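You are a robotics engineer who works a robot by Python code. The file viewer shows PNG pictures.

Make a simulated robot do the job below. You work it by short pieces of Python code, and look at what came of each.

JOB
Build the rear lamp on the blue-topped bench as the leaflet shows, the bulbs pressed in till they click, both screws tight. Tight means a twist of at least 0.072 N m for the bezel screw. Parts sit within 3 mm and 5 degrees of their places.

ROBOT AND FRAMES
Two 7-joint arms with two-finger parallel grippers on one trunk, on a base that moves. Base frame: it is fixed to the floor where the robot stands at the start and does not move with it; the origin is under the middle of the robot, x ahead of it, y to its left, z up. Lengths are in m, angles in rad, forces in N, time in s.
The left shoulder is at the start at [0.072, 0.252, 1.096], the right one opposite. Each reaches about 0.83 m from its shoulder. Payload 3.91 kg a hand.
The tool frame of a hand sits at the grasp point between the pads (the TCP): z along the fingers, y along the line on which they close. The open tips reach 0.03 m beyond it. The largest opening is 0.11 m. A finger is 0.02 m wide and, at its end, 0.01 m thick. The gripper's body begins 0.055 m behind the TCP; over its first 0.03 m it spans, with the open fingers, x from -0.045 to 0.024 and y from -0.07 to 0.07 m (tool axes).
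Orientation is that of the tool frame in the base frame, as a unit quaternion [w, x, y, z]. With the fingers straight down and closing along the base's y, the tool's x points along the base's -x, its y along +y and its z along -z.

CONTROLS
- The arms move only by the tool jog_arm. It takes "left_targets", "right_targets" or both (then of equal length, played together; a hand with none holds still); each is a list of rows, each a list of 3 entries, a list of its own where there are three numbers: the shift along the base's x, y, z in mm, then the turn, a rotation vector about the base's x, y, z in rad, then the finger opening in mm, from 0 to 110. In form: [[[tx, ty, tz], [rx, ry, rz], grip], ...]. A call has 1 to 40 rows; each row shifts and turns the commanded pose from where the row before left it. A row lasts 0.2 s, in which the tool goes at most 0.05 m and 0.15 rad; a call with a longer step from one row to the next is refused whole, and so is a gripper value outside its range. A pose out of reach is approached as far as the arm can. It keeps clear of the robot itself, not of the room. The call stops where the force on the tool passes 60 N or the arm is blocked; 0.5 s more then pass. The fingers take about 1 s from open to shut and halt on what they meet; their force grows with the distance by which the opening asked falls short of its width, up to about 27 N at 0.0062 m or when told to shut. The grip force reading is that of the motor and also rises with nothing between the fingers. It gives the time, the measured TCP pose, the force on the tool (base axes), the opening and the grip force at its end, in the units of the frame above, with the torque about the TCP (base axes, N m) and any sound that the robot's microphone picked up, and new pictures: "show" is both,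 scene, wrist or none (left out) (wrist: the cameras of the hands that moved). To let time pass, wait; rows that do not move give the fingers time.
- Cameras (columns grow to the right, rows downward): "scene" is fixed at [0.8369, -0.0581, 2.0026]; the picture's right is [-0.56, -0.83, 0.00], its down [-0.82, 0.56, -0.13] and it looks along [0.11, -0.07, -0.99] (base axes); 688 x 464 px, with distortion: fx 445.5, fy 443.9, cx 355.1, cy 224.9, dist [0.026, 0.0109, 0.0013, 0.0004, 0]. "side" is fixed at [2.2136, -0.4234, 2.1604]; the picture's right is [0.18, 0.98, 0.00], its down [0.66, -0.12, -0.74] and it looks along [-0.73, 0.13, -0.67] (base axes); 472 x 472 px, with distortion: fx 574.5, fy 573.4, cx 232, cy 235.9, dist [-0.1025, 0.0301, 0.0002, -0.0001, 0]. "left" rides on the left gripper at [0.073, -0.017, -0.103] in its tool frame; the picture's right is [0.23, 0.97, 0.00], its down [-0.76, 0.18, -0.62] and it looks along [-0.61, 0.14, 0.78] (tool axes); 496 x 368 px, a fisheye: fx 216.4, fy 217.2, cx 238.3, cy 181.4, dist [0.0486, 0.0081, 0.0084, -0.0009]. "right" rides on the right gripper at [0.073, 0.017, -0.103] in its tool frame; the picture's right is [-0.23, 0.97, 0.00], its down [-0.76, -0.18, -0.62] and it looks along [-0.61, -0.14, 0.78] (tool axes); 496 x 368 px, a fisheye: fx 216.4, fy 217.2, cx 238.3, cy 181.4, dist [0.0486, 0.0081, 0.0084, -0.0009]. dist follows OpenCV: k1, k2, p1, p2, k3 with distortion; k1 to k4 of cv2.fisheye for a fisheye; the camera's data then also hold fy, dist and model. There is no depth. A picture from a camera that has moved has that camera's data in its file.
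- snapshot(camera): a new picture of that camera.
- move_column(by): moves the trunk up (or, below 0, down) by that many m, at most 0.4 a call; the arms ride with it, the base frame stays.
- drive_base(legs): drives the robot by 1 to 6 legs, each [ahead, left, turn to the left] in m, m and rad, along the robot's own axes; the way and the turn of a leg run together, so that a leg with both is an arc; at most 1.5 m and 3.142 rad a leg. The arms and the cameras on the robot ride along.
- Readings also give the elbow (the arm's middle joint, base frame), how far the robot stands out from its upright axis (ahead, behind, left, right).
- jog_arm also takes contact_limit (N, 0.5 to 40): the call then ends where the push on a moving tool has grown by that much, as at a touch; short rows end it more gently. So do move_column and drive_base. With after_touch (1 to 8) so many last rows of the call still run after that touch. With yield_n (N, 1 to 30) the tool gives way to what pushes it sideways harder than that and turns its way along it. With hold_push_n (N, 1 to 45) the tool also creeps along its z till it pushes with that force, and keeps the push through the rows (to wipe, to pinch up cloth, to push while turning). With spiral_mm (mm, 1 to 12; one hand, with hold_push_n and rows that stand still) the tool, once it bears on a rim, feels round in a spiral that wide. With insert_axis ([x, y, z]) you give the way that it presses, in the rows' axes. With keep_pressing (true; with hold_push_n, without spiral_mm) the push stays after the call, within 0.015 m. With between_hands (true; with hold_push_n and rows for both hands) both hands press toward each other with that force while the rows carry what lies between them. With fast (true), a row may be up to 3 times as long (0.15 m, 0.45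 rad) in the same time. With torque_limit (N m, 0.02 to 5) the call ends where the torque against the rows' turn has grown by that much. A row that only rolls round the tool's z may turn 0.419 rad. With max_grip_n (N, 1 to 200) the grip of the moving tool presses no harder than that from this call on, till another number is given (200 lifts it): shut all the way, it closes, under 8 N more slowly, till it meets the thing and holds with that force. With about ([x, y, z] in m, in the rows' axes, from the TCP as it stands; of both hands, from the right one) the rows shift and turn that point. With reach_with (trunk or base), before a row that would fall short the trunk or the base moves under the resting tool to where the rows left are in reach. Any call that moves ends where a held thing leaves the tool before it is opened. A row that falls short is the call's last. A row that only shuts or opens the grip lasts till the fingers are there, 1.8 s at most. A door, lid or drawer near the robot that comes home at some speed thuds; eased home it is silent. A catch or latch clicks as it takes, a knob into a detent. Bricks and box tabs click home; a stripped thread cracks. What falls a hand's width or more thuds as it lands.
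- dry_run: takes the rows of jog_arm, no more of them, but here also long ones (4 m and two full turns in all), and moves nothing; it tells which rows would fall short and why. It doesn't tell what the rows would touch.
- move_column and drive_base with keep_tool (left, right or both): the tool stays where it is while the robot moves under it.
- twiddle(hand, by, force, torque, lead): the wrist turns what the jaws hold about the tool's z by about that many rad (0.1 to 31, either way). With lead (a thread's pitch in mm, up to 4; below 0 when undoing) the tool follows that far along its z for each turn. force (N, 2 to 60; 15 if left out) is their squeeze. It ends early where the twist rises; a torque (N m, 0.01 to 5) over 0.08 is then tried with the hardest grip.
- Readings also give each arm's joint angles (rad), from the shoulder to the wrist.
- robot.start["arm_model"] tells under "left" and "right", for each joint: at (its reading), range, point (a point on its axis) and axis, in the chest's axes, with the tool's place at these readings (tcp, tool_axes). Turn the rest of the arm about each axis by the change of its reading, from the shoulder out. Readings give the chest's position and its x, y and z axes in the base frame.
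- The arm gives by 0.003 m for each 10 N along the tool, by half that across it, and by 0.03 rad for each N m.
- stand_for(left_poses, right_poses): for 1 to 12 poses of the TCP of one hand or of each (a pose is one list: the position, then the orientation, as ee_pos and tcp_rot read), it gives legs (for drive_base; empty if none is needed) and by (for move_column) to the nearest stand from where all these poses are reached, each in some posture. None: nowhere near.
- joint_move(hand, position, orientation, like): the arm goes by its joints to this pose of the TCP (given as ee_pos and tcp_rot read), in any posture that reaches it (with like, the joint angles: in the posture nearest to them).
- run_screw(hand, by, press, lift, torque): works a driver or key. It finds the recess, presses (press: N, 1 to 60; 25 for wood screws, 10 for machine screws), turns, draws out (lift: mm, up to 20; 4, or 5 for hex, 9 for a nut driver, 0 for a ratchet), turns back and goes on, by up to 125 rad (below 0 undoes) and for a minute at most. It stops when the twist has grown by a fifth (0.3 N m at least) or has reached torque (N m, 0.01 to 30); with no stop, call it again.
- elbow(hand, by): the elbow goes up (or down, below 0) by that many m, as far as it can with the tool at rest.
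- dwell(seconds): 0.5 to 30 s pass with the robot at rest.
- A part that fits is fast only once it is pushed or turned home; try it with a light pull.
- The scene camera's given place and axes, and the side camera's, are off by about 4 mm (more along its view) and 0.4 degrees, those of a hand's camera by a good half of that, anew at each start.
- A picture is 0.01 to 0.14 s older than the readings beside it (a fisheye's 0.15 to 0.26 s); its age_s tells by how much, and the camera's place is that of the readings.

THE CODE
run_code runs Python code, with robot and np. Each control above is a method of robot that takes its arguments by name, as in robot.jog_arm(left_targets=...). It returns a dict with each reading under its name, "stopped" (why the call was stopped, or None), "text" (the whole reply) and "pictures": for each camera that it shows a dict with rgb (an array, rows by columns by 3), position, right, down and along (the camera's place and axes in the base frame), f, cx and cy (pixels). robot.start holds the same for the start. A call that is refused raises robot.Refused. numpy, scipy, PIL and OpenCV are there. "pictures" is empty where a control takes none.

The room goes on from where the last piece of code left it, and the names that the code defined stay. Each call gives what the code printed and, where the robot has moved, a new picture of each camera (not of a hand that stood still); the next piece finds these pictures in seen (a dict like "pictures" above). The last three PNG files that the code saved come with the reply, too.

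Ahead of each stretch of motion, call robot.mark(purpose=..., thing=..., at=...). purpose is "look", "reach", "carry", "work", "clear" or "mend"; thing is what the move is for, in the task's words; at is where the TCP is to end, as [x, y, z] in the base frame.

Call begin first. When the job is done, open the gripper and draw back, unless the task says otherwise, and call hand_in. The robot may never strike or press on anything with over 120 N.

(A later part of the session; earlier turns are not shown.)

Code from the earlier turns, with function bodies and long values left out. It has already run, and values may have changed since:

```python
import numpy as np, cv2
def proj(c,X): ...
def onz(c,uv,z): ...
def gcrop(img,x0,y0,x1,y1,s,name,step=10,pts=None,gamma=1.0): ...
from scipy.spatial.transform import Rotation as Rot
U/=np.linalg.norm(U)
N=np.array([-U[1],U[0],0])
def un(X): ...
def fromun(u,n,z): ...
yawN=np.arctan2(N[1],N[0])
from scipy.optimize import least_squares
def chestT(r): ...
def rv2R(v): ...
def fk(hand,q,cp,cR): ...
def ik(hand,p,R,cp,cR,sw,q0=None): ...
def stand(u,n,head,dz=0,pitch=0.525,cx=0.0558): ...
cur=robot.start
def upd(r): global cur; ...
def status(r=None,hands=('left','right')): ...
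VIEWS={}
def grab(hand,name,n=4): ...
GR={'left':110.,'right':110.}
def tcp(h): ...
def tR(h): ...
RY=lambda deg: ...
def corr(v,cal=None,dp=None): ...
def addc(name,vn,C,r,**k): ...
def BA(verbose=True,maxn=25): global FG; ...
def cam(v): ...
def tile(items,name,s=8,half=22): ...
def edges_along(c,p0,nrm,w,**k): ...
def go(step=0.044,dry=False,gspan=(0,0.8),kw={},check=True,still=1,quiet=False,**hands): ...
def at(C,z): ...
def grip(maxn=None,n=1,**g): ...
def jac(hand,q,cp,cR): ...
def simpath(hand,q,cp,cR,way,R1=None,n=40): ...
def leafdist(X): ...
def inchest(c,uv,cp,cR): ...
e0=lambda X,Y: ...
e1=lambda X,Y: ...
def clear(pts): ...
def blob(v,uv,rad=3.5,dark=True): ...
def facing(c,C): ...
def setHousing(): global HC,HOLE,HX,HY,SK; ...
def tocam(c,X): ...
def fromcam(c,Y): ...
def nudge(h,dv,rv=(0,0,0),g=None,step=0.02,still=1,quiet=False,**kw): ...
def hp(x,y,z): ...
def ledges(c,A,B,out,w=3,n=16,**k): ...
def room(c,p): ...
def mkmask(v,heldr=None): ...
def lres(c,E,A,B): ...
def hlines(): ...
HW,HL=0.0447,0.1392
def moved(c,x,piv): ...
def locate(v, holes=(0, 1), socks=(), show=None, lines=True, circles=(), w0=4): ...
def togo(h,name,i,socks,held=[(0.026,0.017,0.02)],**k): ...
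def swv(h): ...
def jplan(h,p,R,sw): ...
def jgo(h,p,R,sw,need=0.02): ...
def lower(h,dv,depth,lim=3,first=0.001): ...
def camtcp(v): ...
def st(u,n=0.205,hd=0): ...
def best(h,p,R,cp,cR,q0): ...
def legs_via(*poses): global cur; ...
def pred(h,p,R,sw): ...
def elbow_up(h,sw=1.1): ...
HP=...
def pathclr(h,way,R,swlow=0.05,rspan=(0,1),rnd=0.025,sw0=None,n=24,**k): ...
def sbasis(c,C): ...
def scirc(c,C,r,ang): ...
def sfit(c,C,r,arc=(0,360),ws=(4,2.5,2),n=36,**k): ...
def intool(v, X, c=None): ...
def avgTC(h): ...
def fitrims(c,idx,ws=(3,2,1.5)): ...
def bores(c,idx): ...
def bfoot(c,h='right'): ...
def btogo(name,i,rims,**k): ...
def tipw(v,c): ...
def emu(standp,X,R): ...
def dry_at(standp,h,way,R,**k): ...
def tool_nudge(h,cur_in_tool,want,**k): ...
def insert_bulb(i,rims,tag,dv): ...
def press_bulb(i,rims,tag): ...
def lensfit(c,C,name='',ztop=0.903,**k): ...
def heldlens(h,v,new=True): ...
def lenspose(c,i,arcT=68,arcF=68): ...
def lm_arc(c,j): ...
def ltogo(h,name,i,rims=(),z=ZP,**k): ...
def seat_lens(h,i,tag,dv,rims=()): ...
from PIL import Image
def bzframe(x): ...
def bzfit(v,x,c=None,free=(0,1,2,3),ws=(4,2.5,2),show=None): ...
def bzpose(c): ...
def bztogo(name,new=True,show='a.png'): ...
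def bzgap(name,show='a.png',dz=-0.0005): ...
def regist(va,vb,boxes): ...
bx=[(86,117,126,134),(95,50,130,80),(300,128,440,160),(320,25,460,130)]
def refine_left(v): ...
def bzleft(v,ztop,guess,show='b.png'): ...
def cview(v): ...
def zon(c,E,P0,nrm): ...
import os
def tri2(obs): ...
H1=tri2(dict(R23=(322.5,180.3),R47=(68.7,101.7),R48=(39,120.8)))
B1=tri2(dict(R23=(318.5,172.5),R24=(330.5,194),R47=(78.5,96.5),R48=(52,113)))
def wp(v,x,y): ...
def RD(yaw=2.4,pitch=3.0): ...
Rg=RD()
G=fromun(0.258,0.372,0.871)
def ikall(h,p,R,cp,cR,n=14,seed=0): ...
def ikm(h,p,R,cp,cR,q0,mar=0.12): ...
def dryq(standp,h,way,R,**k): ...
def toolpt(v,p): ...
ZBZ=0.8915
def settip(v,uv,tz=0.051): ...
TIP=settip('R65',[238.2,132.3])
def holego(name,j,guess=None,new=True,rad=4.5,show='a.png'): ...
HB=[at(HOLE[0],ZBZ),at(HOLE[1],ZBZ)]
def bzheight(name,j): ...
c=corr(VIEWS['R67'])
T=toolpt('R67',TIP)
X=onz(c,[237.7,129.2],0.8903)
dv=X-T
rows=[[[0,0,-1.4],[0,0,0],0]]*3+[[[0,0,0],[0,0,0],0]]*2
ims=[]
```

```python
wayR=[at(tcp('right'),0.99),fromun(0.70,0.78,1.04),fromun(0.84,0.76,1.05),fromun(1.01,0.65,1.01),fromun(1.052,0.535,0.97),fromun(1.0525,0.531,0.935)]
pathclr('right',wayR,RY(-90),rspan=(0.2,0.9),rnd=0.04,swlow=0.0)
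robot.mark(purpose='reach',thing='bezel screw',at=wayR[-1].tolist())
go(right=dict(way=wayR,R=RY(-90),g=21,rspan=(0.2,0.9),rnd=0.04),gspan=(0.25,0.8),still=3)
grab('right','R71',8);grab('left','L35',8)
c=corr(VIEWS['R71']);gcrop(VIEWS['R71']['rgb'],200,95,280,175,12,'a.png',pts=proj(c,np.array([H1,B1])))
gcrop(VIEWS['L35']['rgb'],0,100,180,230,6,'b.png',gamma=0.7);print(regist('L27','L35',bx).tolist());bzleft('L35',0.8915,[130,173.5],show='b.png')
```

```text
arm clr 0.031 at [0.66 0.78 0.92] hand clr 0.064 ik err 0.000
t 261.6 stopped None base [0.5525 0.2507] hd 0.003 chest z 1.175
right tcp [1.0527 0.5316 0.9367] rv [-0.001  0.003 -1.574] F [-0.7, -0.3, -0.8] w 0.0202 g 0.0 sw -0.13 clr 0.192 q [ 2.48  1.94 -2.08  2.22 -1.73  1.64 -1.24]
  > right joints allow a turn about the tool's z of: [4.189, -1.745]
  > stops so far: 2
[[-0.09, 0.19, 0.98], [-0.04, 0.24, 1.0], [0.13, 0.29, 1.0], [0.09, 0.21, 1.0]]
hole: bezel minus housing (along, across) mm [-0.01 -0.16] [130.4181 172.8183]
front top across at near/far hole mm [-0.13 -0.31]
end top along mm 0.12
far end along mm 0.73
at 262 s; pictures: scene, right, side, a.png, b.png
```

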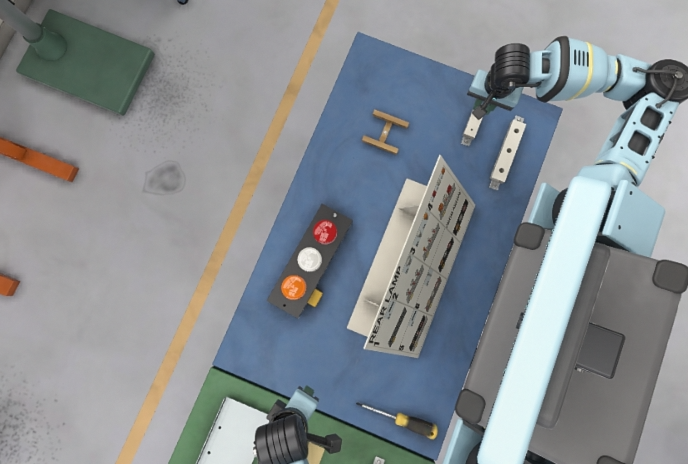

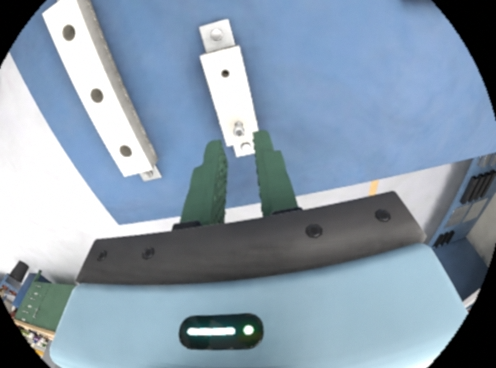

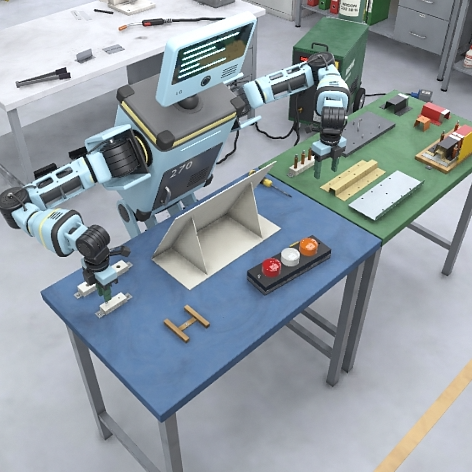

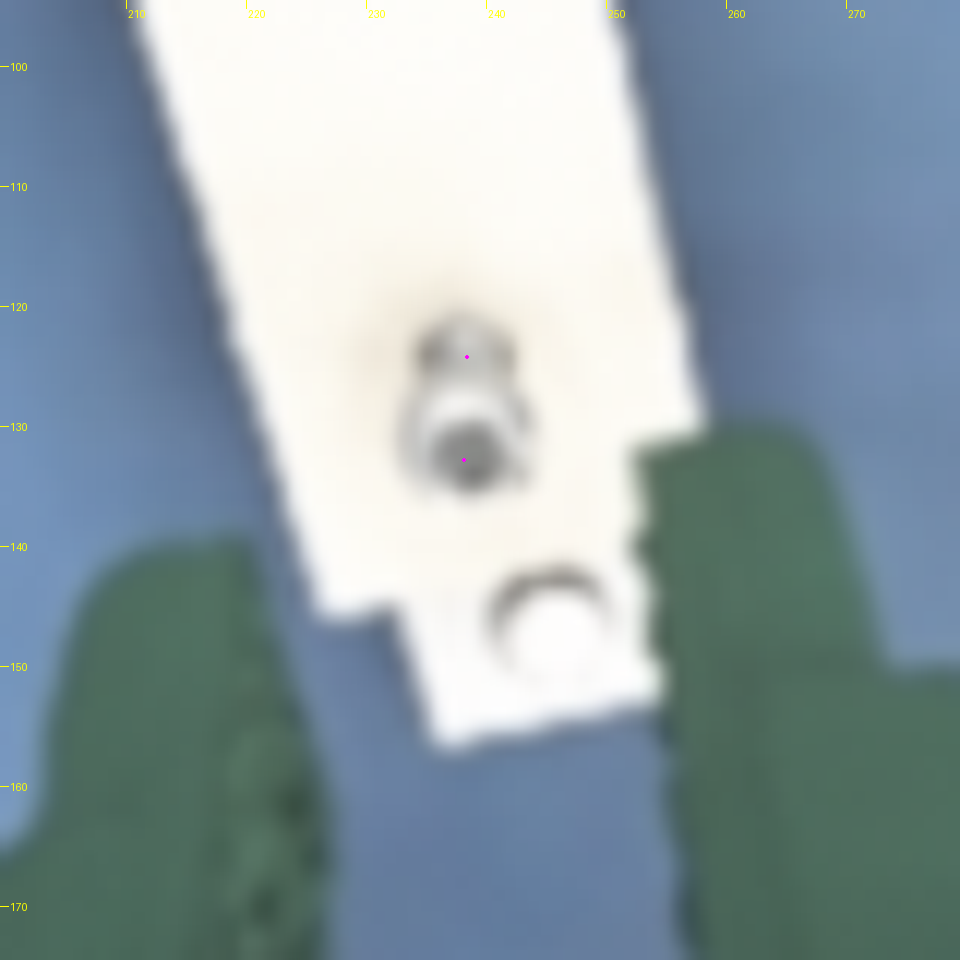

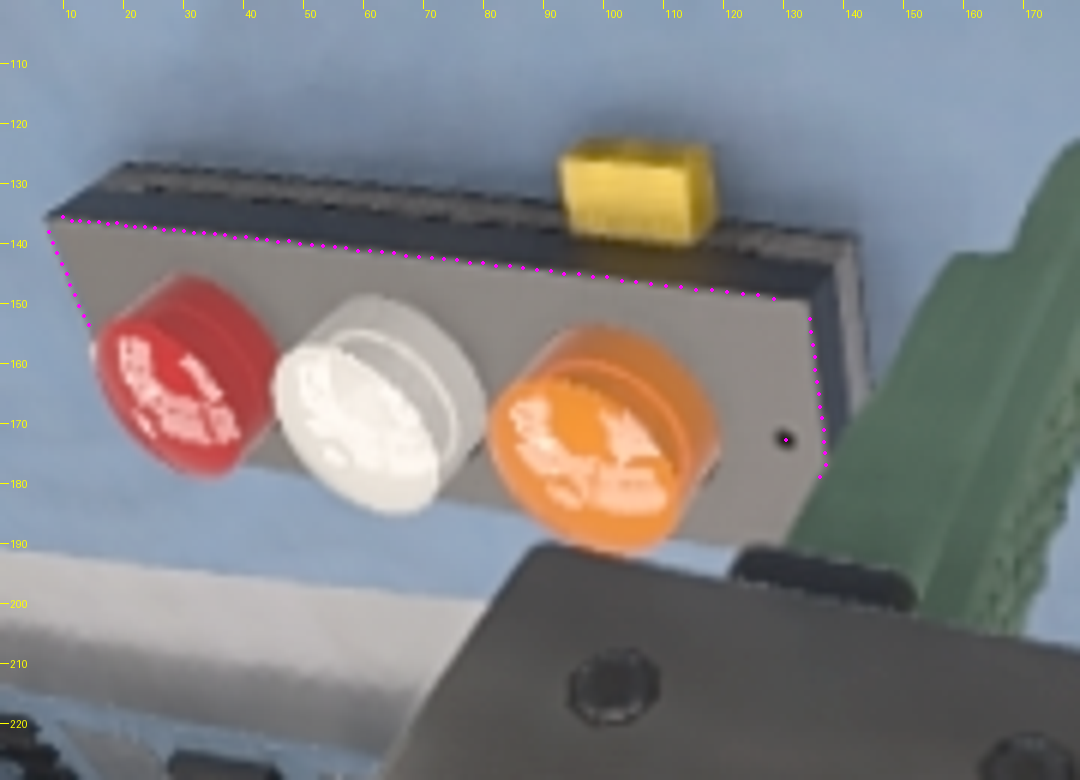

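```python
c=corr(VIEWS['R71']);X=onz(c,[238.4,132.3],0.885);Bq=onz(c,[238.2,124.0],0.870);print(intool('R71',X),intool('R71',Bq),un(camtcp('R71')))
robot.mark(purpose='reach',thing='bezel screw',at=at(X,0.9077).tolist())
tool_nudge('right',intool('R71',X),[0.0005,0.0005,0.0222],still=3)
grab('right','R72',8);c=corr(VIEWS['R72'])
gcrop(VIEWS['R72']['rgb'],200,105,280,185,12,'a.png',pts=np.array([[238.5,151.2],[238.4,140.5]]))
```

```text
[0.001  0.0003 0.0507] [0.0015 0.0003 0.0657] [1.0539 0.5304 0.9358]
t 262.7 stopped None base [0.5525 0.2507] hd 0.003 chest z 1.175
right tcp [1.0526 0.5315 0.9073] rv [-0.001  0.003 -1.574] F [0.6, -0.5, -0.2] w 0.0202 g 0.1 sw -0.06 clr 0.188 q [ 2.44  1.92 -2.14  2.2  -1.78  1.54 -1.24]
  > right joints allow a turn about the tool's z of: [4.189, -1.745]
  > stops so far: 2
at 263 s; pictures: scene, right, side, a.png
```

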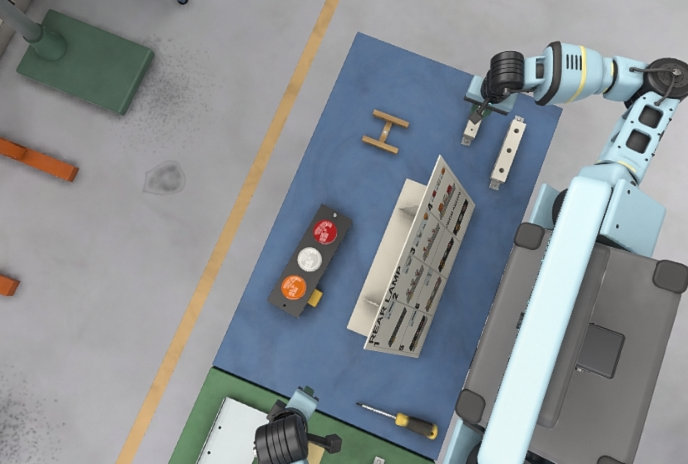

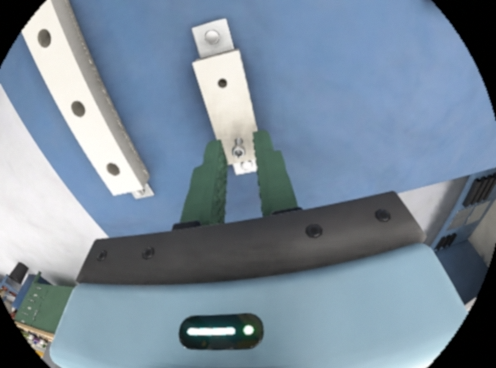

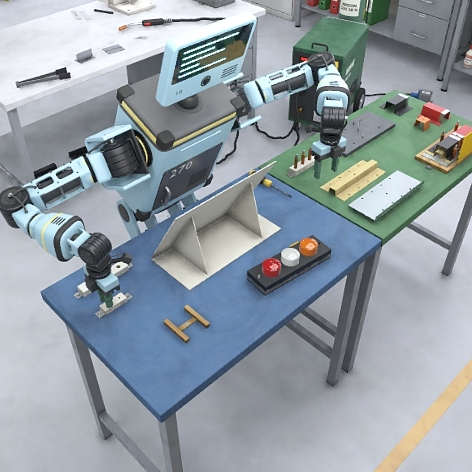

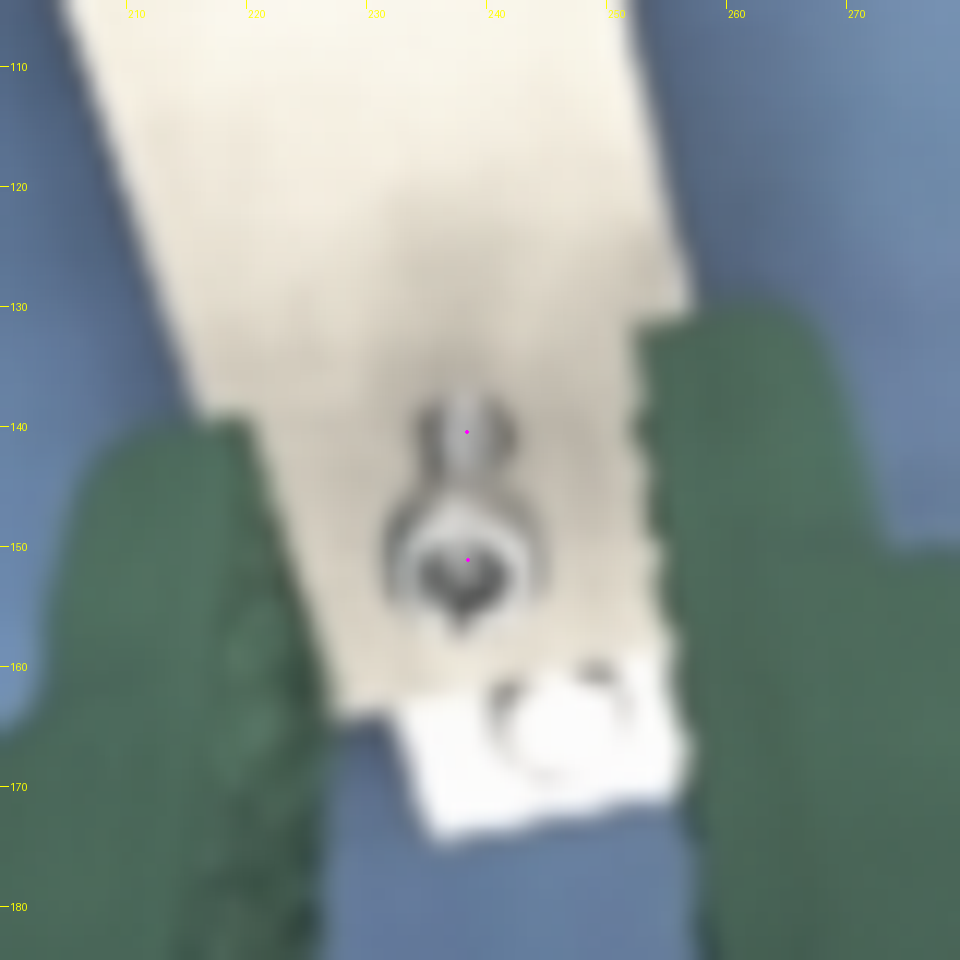

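```python
grip(maxn=18,n=2,right=0)
qR=np.array([2.3,0.0,-2.2,1.0,-1.0,1.1,-0.4])
for sp in [(0.51,0.23,0.22),(0.52,0.225,0.27),(0.525,0.23,0.30),(0.51,0.21,0.27),(0.50,0.195,0.27),(0.53,0.225,0.35)]:
    cp,cR=stand(sp[0],sp[1],yawN+sp[2],0.068,0.418,0.037);sh=fk('right',qR,cp,cR)[2][1]
    out=[]
    for z in (1.10,0.92):
        for sw in ((0.1,0.3) if z>1 else (0.5,0.7,0.9)):
            q,e=ik('right',at(HOLE[0],z),RY(-96.7),cp,cR,sw,qR);out.append('%.3f'%clear(fk('right',q,cp,cR)[2]) if e<0.001 else '  x  ')
    print(sp,'leg %.3f'%np.hypot(sp[0]-0.255,sp[1]-0.34),'reach',[np.linalg.norm(at(HOLE[0],z+0.189)-sh).round(3) for z in(1.1,0.92)],out,q.round(2))
```

```text
t 263.9 stopped None base [0.5525 0.2507] hd 0.003 chest z 1.175
right tcp [1.0527 0.5316 0.9074] rv [-0.001  0.003 -1.574] F [-0.8, -0.1, -0.4] w 0.0083 g 17.3 sw -0.06 clr 0.188 q [ 2.44  1.92 -2.14  2.2  -1.78  1.54 -1.24]
  > right joints allow a turn about the tool's z of: [4.189, -1.745]
  > stops so far: 2
(0.51, 0.23, 0.22) leg 0.278 reach [np.float64(0.591), np.float64(0.58)] ['0.047', '0.065', '0.015', '0.034', '0.050'] [ 2.3  -0.08 -2.41  1.08 -0.79  1.05 -0.43]
(0.52, 0.225, 0.27) leg 0.289 reach [np.float64(0.588), np.float64(0.578)] ['0.046', '0.064', '0.016', '0.034', '0.050'] [ 2.3  -0.04 -2.42  1.1  -0.8   1.04 -0.41]
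(0.525, 0.23, 0.3) leg 0.292 reach [np.float64(0.58), np.float64(0.569)] ['0.043', '0.062', '0.017', '0.036', '0.052'] [ 2.32 -0.   -2.43  1.16 -0.81  1.02 -0.37]
(0.51, 0.21, 0.27) leg 0.286 reach [np.float64(0.594), np.float64(0.584)] ['0.049', '0.067', '0.015', '0.033', '0.049'] [ 2.29 -0.02 -2.43  1.05 -0.79  1.06 -0.46]
(0.5, 0.195, 0.27) leg 0.285 reach [np.float64(0.601), np.float64(0.591)] ['0.051', '0.069', '0.013', '0.032', '0.048'] [ 2.27 -0.01 -2.44  1.   -0.78  1.08 -0.51]
(0.53, 0.225, 0.35) leg 0.298 reach [np.float64(0.574), np.float64(0.563)] ['0.042', '0.061', '0.018', '0.036', '0.053'] [ 2.33  0.05 -2.44  1.19 -0.82  1.01 -0.35]
at 264 s; pictures: scene, right, side
```

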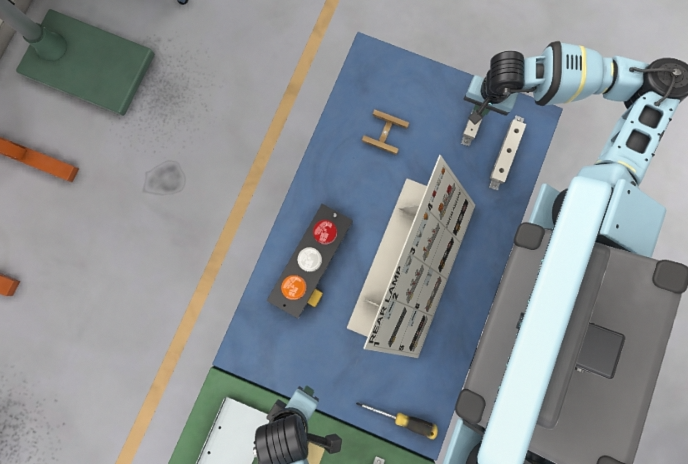

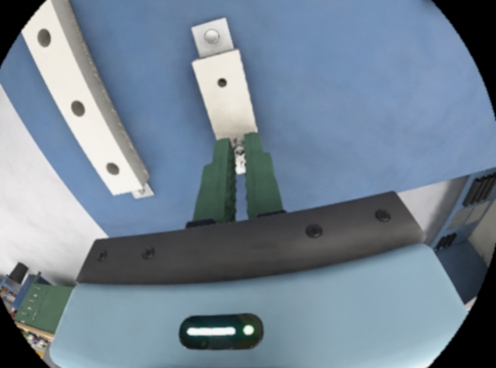

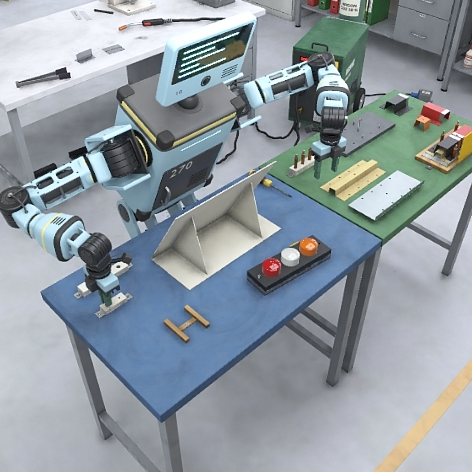

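```python
wayR=[at(tcp('right'),1.0),fromun(0.99,0.65,1.07),fromun(0.92,0.71,1.11)]
pathclr('right',wayR,RY(-96.7-14.7),rspan=(0.3,1),rnd=0.04,swlow=-0.05)
robot.mark(purpose='carry',thing='bezel screw',at=at(HOLE[0],1.10).tolist())
go(right=dict(way=wayR,R=RY(-96.7-14.7),rspan=(0.3,1),rnd=0.04),still=0)
SA=(0.515,0.215,0.26)
for f in np.linspace(0,1,5):
    sp=np.array([0.5525,0.2507,0.003])*(1-f)+np.array(SA)*f;cp,cR=stand(sp[0],sp[1],yawN+sp[2],0.068,0.418,0.037)
    a=fk('right',np.array(cur['right_joint angles']),cp,cR);print(un(a[0]).round(3),round(clear(a[2]),3),leafdist(a[0]+HP@a[1].T).min().round(3))
print(legs_via(SA))
```

```text
arm clr 0.150 at [0.92 0.71 1.11] hand clr 0.080 ik err 0.000
t 266.5 stopped None base [0.5525 0.2507] hd 0.003 chest z 1.1742
right tcp [0.9185 0.7102 1.1115] rv [-0.005 -0.001 -1.947] F [0.4, 0.6, 1.1] w 0.0083 g 17.1 sw 0.04 clr 0.155 q [ 2.54  1.11 -1.86  1.81 -1.29  1.72 -0.51]
  > right joints allow a turn about the tool's z of: [3.491, -2.443]
  > stops so far: 2
[0.92  0.711 1.112] 0.155 0.082
[0.88  0.725 1.112] 0.139 0.078
[0.839 0.737 1.112] 0.124 0.078
[0.797 0.746 1.112] 0.111 0.082
[0.753 0.754 1.112] 0.1 0.091
[[-0.030523817307755552, 0.04193059386250399, 0.25727991912559467]]
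at 266 s; pictures: scene, right, side
```

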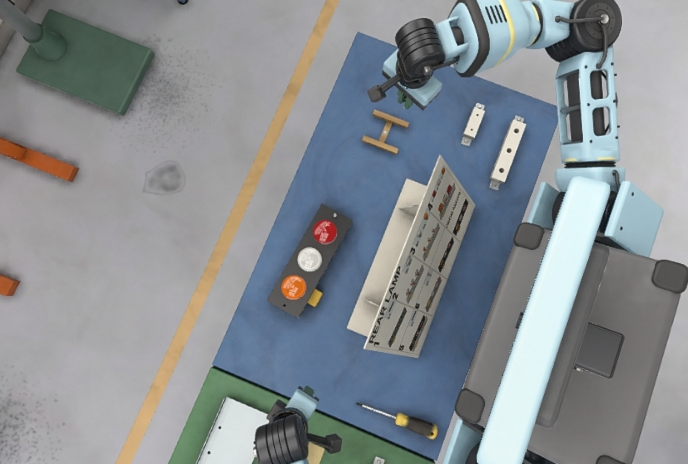

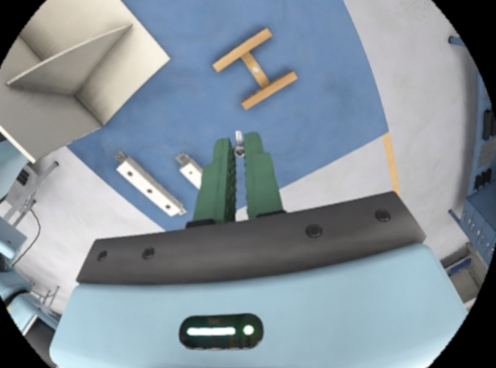

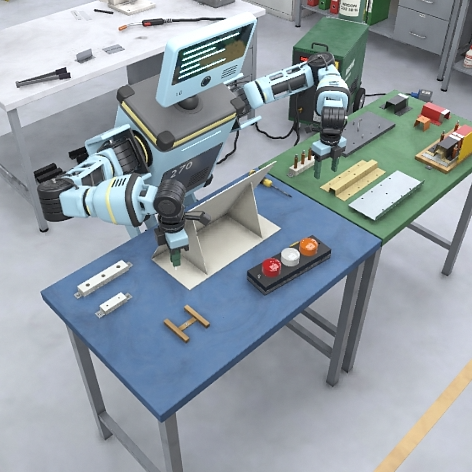

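```python
upd(robot.drive_base(legs=legs_via(SA),keep_tool='left'));status()
wayR=[fromun(0.58,0.795,1.11),at(HOLE[0],1.10)]
m=pathclr('right',wayR,RY(-96.7),rnd=0.04,swlow=0.0)
go(right=dict(way=wayR,R=RY(-96.7),rnd=0.04),dry=True)
```

```text
t 269.2 stopped None base [0.514  0.2105] hd 0.256 chest z 1.1754
left tcp [0.2367 0.6805 1.0482] rv [ 0.003  0.003 -0.177] F [0.1, -0.4, -0.4] w 0.0664 g 0.1 sw 0.38 clr 0.175 q [ 2.42  0.52 -1.97  1.64  1.94 -1.39  0.58]
right tcp [0.7553 0.754  1.1127] rv [-0.004  0.001 -1.691] F [-0.1, 0.5, 0.1] w 0.0083 g 17.1 sw 0.04 clr 0.100 q [ 2.53  1.12 -1.86  1.81 -1.29  1.71 -0.51]
  > stops so far: 2
arm clr 0.039 at [0.43 0.8  1.1 ] hand clr 0.091 ik err 0.000
12 rows: every row is in reach
at 269 s; pictures: scene, right, side
```

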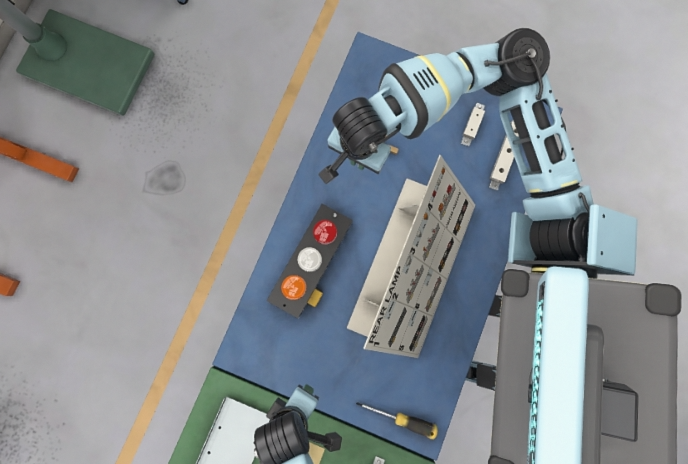

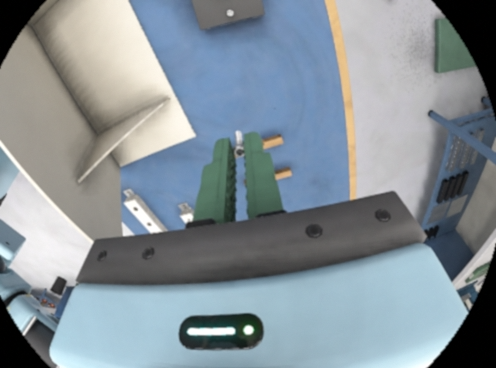

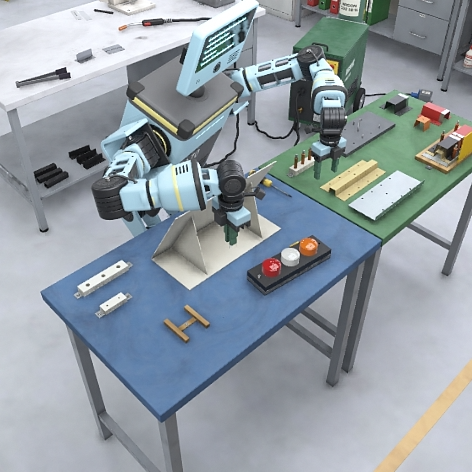

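```python
grab('right','R73',12)
go(right=dict(way=wayR,R=RY(-96.7),rnd=0.04),still=0)
elbow_up('right',1.15)
gcrop(VIEWS['R73']['rgb'],222,118,258,160,14,'a.png',step=5,pts=np.array([[238.2,132.3],[238.5,151.2]]))
for z in (0.96,0.92):
    print(z,[np.round(pred('right',at(HOLE[0],z),RY(-96.7),sw),3) for sw in (0.4,0.6,0.8,1.0)])
```

```text
t 271.7 stopped None base [0.514  0.2104] hd 0.256 chest z 1.1732
right tcp [0.4034 0.8046 1.0985] rv [-0.003 -0.002 -1.691] F [-1.0, -0.4, -0.4] w 0.0083 g 17.3 sw 0.30 clr 0.066 q [ 2.31  0.09 -1.78  0.97 -1.2   1.61 -0.35]
  > right joints allow a turn about the tool's z of: [3.491, -2.618]
  > stops so far: 2
t 273.5 stopped None base [0.514  0.2104] hd 0.256 chest z 1.1724
right tcp [0.4033 0.8044 1.0982] rv [-0.004  0.001 -1.691] F [0.8, 0.0, 0.3] w 0.0083 g 17.0 sw 1.11 clr 0.124 q [ 2.6  -0.1  -2.51  0.97 -0.46  1.32 -0.6 ]
  > stops so far: 2
0.96 [array([0.021, 1.209, 0.4  , 0.   ]), array([0.041, 1.233, 0.6  , 0.   ]), array([0.058, 1.254, 0.8  , 0.   ]), array([0.073, 1.27 , 1.   , 0.   ])]
0.92 [array([0.003, 1.187, 0.4  , 0.   ]), array([0.022, 1.21 , 0.6  , 0.   ]), array([0.039, 1.23 , 0.8  , 0.   ]), array([0.054, 1.247, 1.   , 0.   ])]
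at 273 s; pictures: scene, right, side, a.png
```

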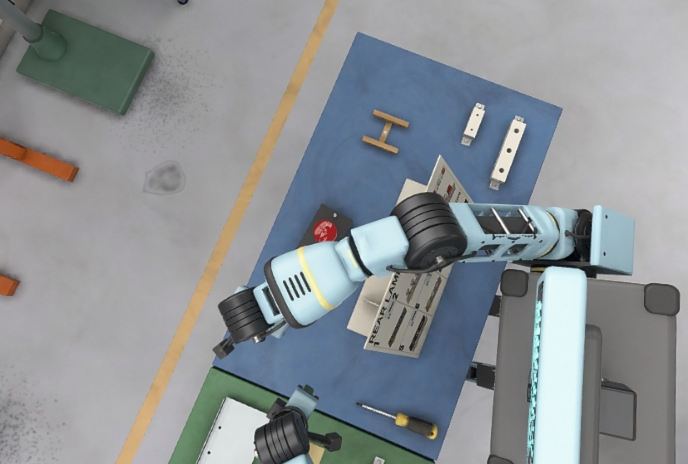

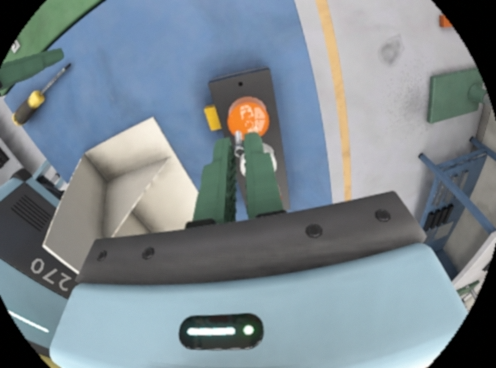

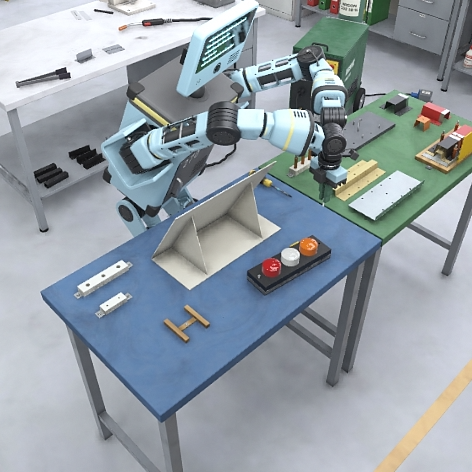

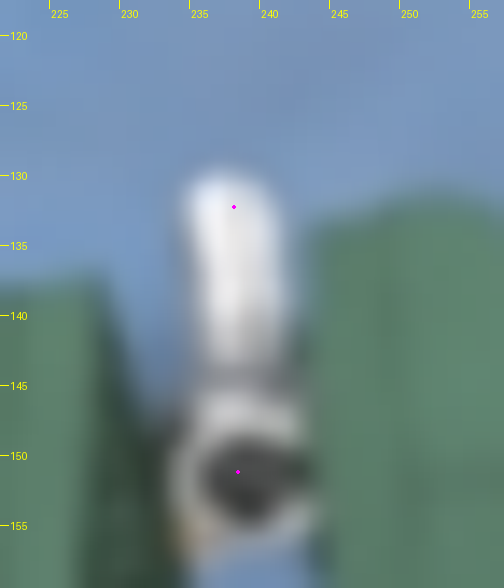

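```python
TIP=settip('R73',[238.0,132.4],0.0508)
grab('right','R74',8)
dv=holego('R74',0,guess=[240.5,84.3],new=False,show=None,rad=3.5)
robot.mark(purpose='carry',thing='bezel screw',at=at(HOLE[0],0.921).tolist())
nudge('right',dv+[0,0,0.011],step=0.04,still=3)
dv=holego('R75',0);bzheight('R75',0)
```

```text
tip in tool [0.0009 0.     0.0508]
hole px [240.08  83.58] [0.402  0.8073 0.8915] to go [  -1.28    3.1  -156.71]
t 275.3 stopped None base [0.514  0.2104] hd 0.256 chest z 1.1712
right tcp [0.4015 0.8085 0.9531] rv [-0.002  0.001 -1.691] F [0.3, 0.0, -0.1] w 0.0083 g 17.1 sw 0.75 clr 0.049 q [ 2.3   0.01 -2.27  1.04 -0.91  1.18 -0.41]
  > right joints allow a turn about the tool's z of: [3.491, -2.618]
  > stops so far: 2
hole px [237.47 126.15] [0.4012 0.8067 0.8915] to go [ -0.4   -0.32 -11.36]
bezel top as seen 0.8907 res 0.07 [30, 11]
at 275 s; pictures: scene, right, side, a.png
```

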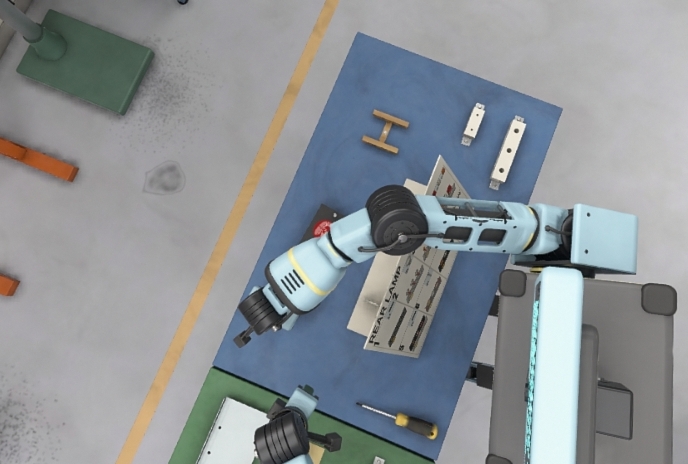

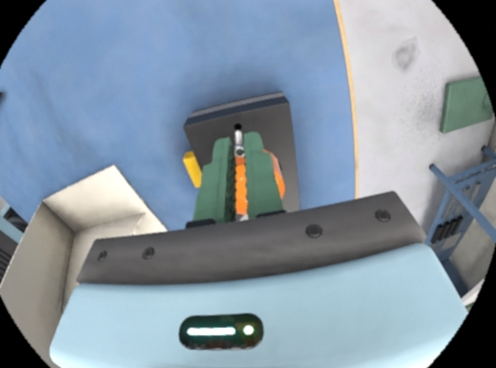

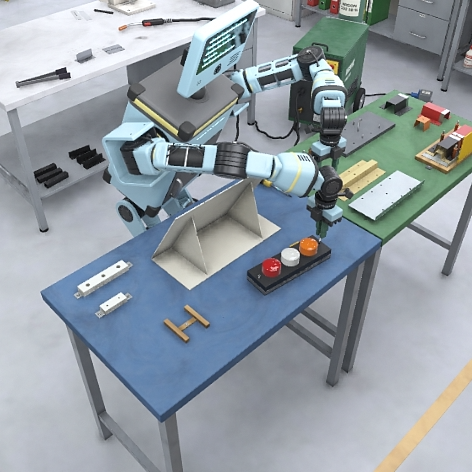

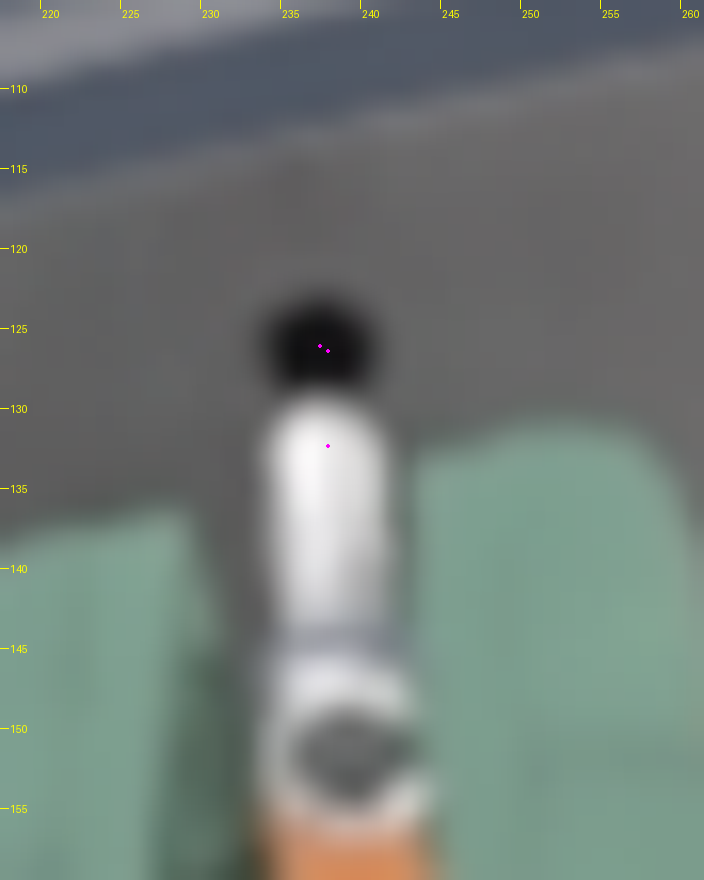

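```python
d=(-0.0001*U-0.0002*N)*1000
rows=[[[d[0],d[1],-3],[0,0,0],0],[[0,0,-4],[0,0,0],0]]+[[[0,0,-2],[0,0,0],0]]*4+[[[0,0,-3.5],[0,0,0],0]]*4+[[[0,0,-1.4],[0,0,0],0]]*3+[[[0,0,0],[0,0,0],0]]*2
upd(robot.jog_arm(right_targets=rows,contact_limit=4));status(hands=('right',))
if cur['stopped']: upd(robot.dwell(seconds=0.5));status(hands=('right',))
grab('right','R76',12);gcrop(VIEWS['R76']['rgb'],218,105,262,170,14,'a.png',step=5,gamma=0.7)
grab('left','L36',8);gcrop(VIEWS['L36']['rgb'],80,125,160,200,12,'b.png',gamma=0.7)
```

```text
t 278.5 stopped None base [0.514  0.2104] hd 0.256 chest z 1.1778
right tcp [0.4018 0.8093 0.9204] rv [-0.002  0.001 -1.691] F [0.2, -0.1, 1.2] w 0.0083 g 17.4 sw 0.63 clr 0.027 q [ 2.16  0.03 -2.19  1.01 -1.05  1.18 -0.38]
  > right joints allow a turn about the tool's z of: [3.491, -2.618]
  > stops so far: 2
at 279 s; pictures: scene, right, side, a.png, b.png
```

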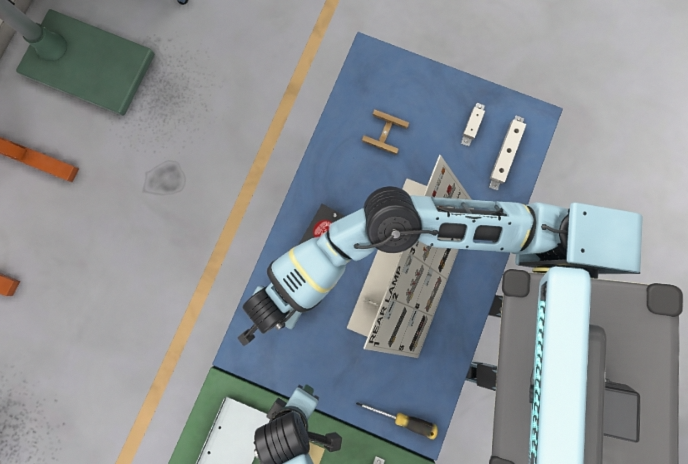

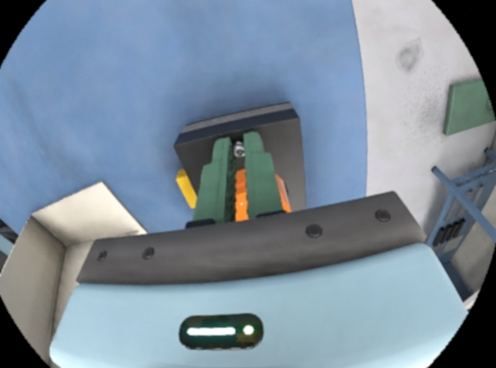

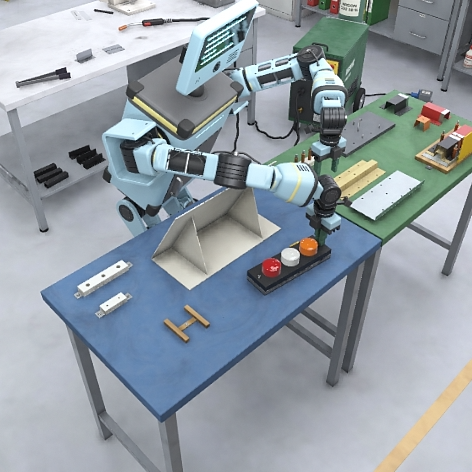

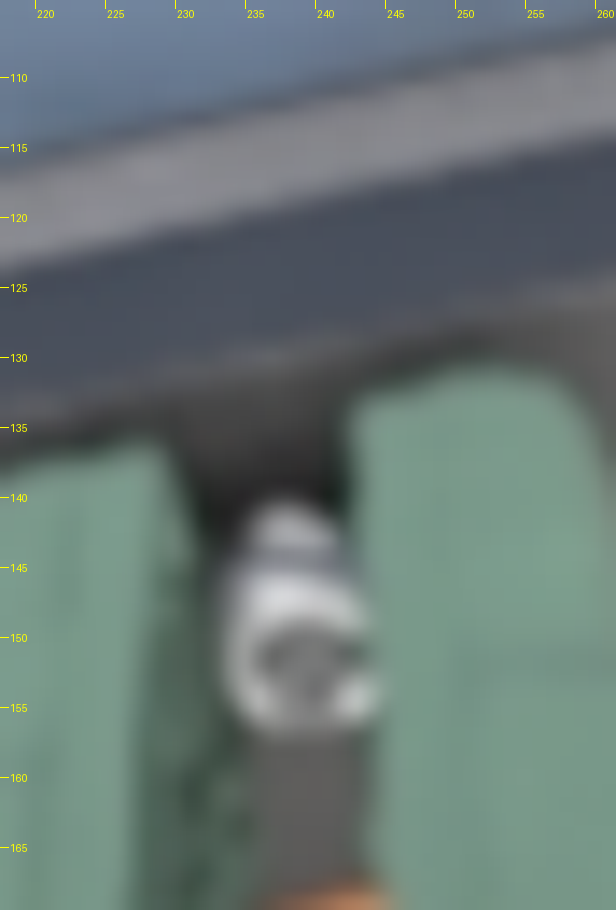

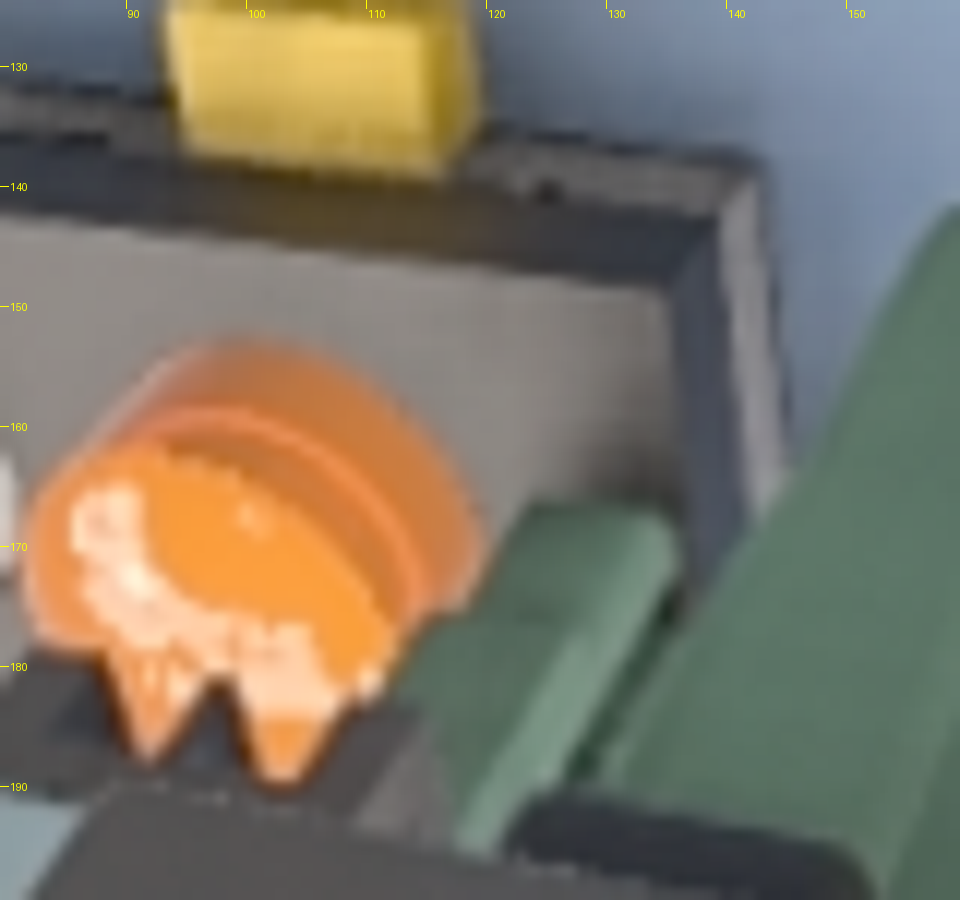

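```python
robot.mark(purpose='clear',thing='bezel screw',at=tcp('right').tolist())
grip(n=2,right=17)
grab('right','R77',12);gcrop(VIEWS['R77']['rgb'],218,105,262,170,14,'a.png',step=5,gamma=0.7)
def keyrows(h,keys,g=None):
    p=tcp(h);R=tR(h);rows=[]
    for X,Rk in keys:
        rows.append([((X-p)*1000).tolist(),Rot.from_matrix(Rk@R.T).as_rotvec().tolist(),GR[h] if g is None else g]);p=X;R=Rk
    return rows
def dryk(h,keys): return robot.dry_run(**{h+'_targets':keyrows(h,keys)})['text']
def track(h,keys,cp,cR,q0,p0,R0,n=12):
    # follow the key poses with a least-motion IK, to see the joint values
    q=np.array(q0);out=[]
    for X,Rk in keys:
        rv=Rot.from_matrix(Rk@R0.T).as_rotvec()
        for f in np.linspace(0,1,n+1)[1:]:
            q,e=ik(h,p0+f*(X-p0),rv2R(rv*f)@R0,cp,cR,0.0,q)
        out.append((q.round(2).tolist(),round(e,3),un(fk(h,q,cp,cR)[2][3]).round(2).tolist()));p0=X;R0=Rk
    return out
for nB in(-0.05,-0.12,-0.18):
  SB=(0.60,nB,0.0)
  for yw in(-95,95):
    K=[(fromun(0.24,nB+0.37,1.08),RY(yw)),(fromun(0.25,0.33,1.03),rv2R(U*0.6)@RY(np.sign(yw)*150)),(fromun(0.258,0.31,0.93),Rg),(G,Rg)]
    Ke=[emu(SB,*k) for k in K]
    print(nB,yw,dryk('left',Ke)[:300])
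    cp,cR=chestT(cur)
    for o in track('left',Ke,cp,cR,cur['left_joint angles'],tcp('left'),tR('left')): print('     ',o[:2])
```

```text
t 279.3 stopped None base [0.514  0.2104] hd 0.256 chest z 1.1778
right tcp [0.4018 0.8092 0.9203] rv [-0.002  0.001 -1.691] F [0.2, 0.3, -0.7] w 0.0173 g 0.1 sw 0.63 clr 0.027 q [ 2.16  0.03 -2.19  1.01 -1.05  1.18 -0.38]
  > right joints allow a turn about the tool's z of: [3.491, -2.618]
  > stops so far: 2
-0.05 -95 left hand would fall short: row 2, 3, 4 (row 2: joint 4 at its end (1 is at the shoulder); short by 0.012 m and 0.262 rad; another posture of the arm reaches the last pose; with reach_with the robot looks for a place from which the rows are in reach)
      ([2.67, 1.33, -1.99, 2.2, 1.84, -1.69, -0.82], np.float64(0.0))
      ([0.92, 1.62, -0.43, 2.49, 1.24, -1.24, -1.66], np.float64(0.019))
      ([-0.4, 1.03, -0.1, 2.47, -1.13, -0.85, -1.34], np.float64(0.0))
      ([0.16, 1.11, -0.63, 2.19, -1.12, -0.95, -1.19], np.float64(0.0))
-0.05 95 left hand would fall short: row 2, 3, 4 (row 2: joint 7 at its end (1 is at the shoulder); short by 0.025 m and 0.541 rad; another posture of the arm reaches the last pose; with reach_with the robot looks for a place from which the rows are in reach)
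      ([2.67, 1.33, -1.99, 2.2, 1.84, -1.69, 2.5], np.float64(0.0))
      ([0.37, 2.55, -0.41, 2.44, 2.09, -0.09, 2.98], np.float64(0.044))
      ([-0.4, 1.03, -0.1, 2.47, 2.01, 0.85, 1.81], np.float64(0.0))
      ([0.16, 1.11, -0.63, 2.19, 2.02, 0.95, 1.95], np.float64(0.0))
-0.12 -95 left hand would fall short: row 3 (row 3: joint 4 at its end (1 is at the shoulder); short by 0.067 m and 0.681 rad; another posture of the arm reaches the last pose; with reach_with the robot looks for a place from which the rows are in reach)
      ([2.67, 1.33, -1.99, 2.2, 1.84, -1.69, -0.82], np.float64(0.0))
      ([2.17, 1.43, -1.71, 2.35, 1.13, -1.24, -1.62], np.float64(0.0))
      ([0.14, 1.2, -0.51, 2.34, -0.93, -0.97, -1.31], np.float64(0.0))
      ([0.63, 1.12, -0.99, 2.04, -0.97, -0.96, -1.16], np.float64(0.0))
-0.12 95 left hand would fall short: row 2 (row 2: joint 7 at its end (1 is at the shoulder); short by 0.043 m and 0.524 rad; another posture of the arm reaches the last pose; with reach_with the robot looks for a place from which the rows are in reach)
      ([2.67, 1.33, -1.99, 2.2, 1.84, -1.69, 2.5], np.float64(0.0))
      ([0.77, 0.63, 0.12, 2.35, 0.73, -1.99, 2.98], np.float64(0.012))
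      ([-0.04, 0.15, 0.26, 2.33, 0.43, -0.4, 2.98], np.float64(0.006))
      ([0.13, 0.19, 0.15, 2.03, 0.39, -0.25, 2.98], np.float64(0.006))
-0.18 -95 every row is in reach
      ([2.67, 1.33, -1.99, 2.2, 1.84, -1.69, -0.82], np.float64(0.0))
      ([2.07, 1.29, -1.62, 2.15, 1.14, -1.21, -1.68], np.float64(0.0))
      ([0.64, 1.21, -0.91, 2.2, -0.81, -0.98, -1.29], np.float64(0.0))
      ([0.93, 1.06, -1.2, 1.87, -0.89, -0.92, -1.13], np.float64(0.0))
-0.18 95 left hand would fall short: row 2 (row 2: joint 7 at its end (1 is at the shoulder); short by 0.065 m and 0.489 rad; another posture of the arm reaches the last pose; with reach_with the robot looks for a place from which the rows are in reach)
      ([2.67, 1.33, -1.99, 2.2, 1.84, -1.69, 2.5], np.float64(0.0))
      ([0.95, 0.62, -0.04, 2.14, 0.67, -1.95, 2.98], np.float64(0.003))
      ([0.17, 0.15, 0.22, 2.19, 0.38, -0.46, 2.98], np.float64(0.005))
      ([0.31, 0.19, 0.12, 1.87, 0.36, -0.27, 2.98], np.float64(0.006))
at 279 s; pictures: scene, right, side, a.png
```

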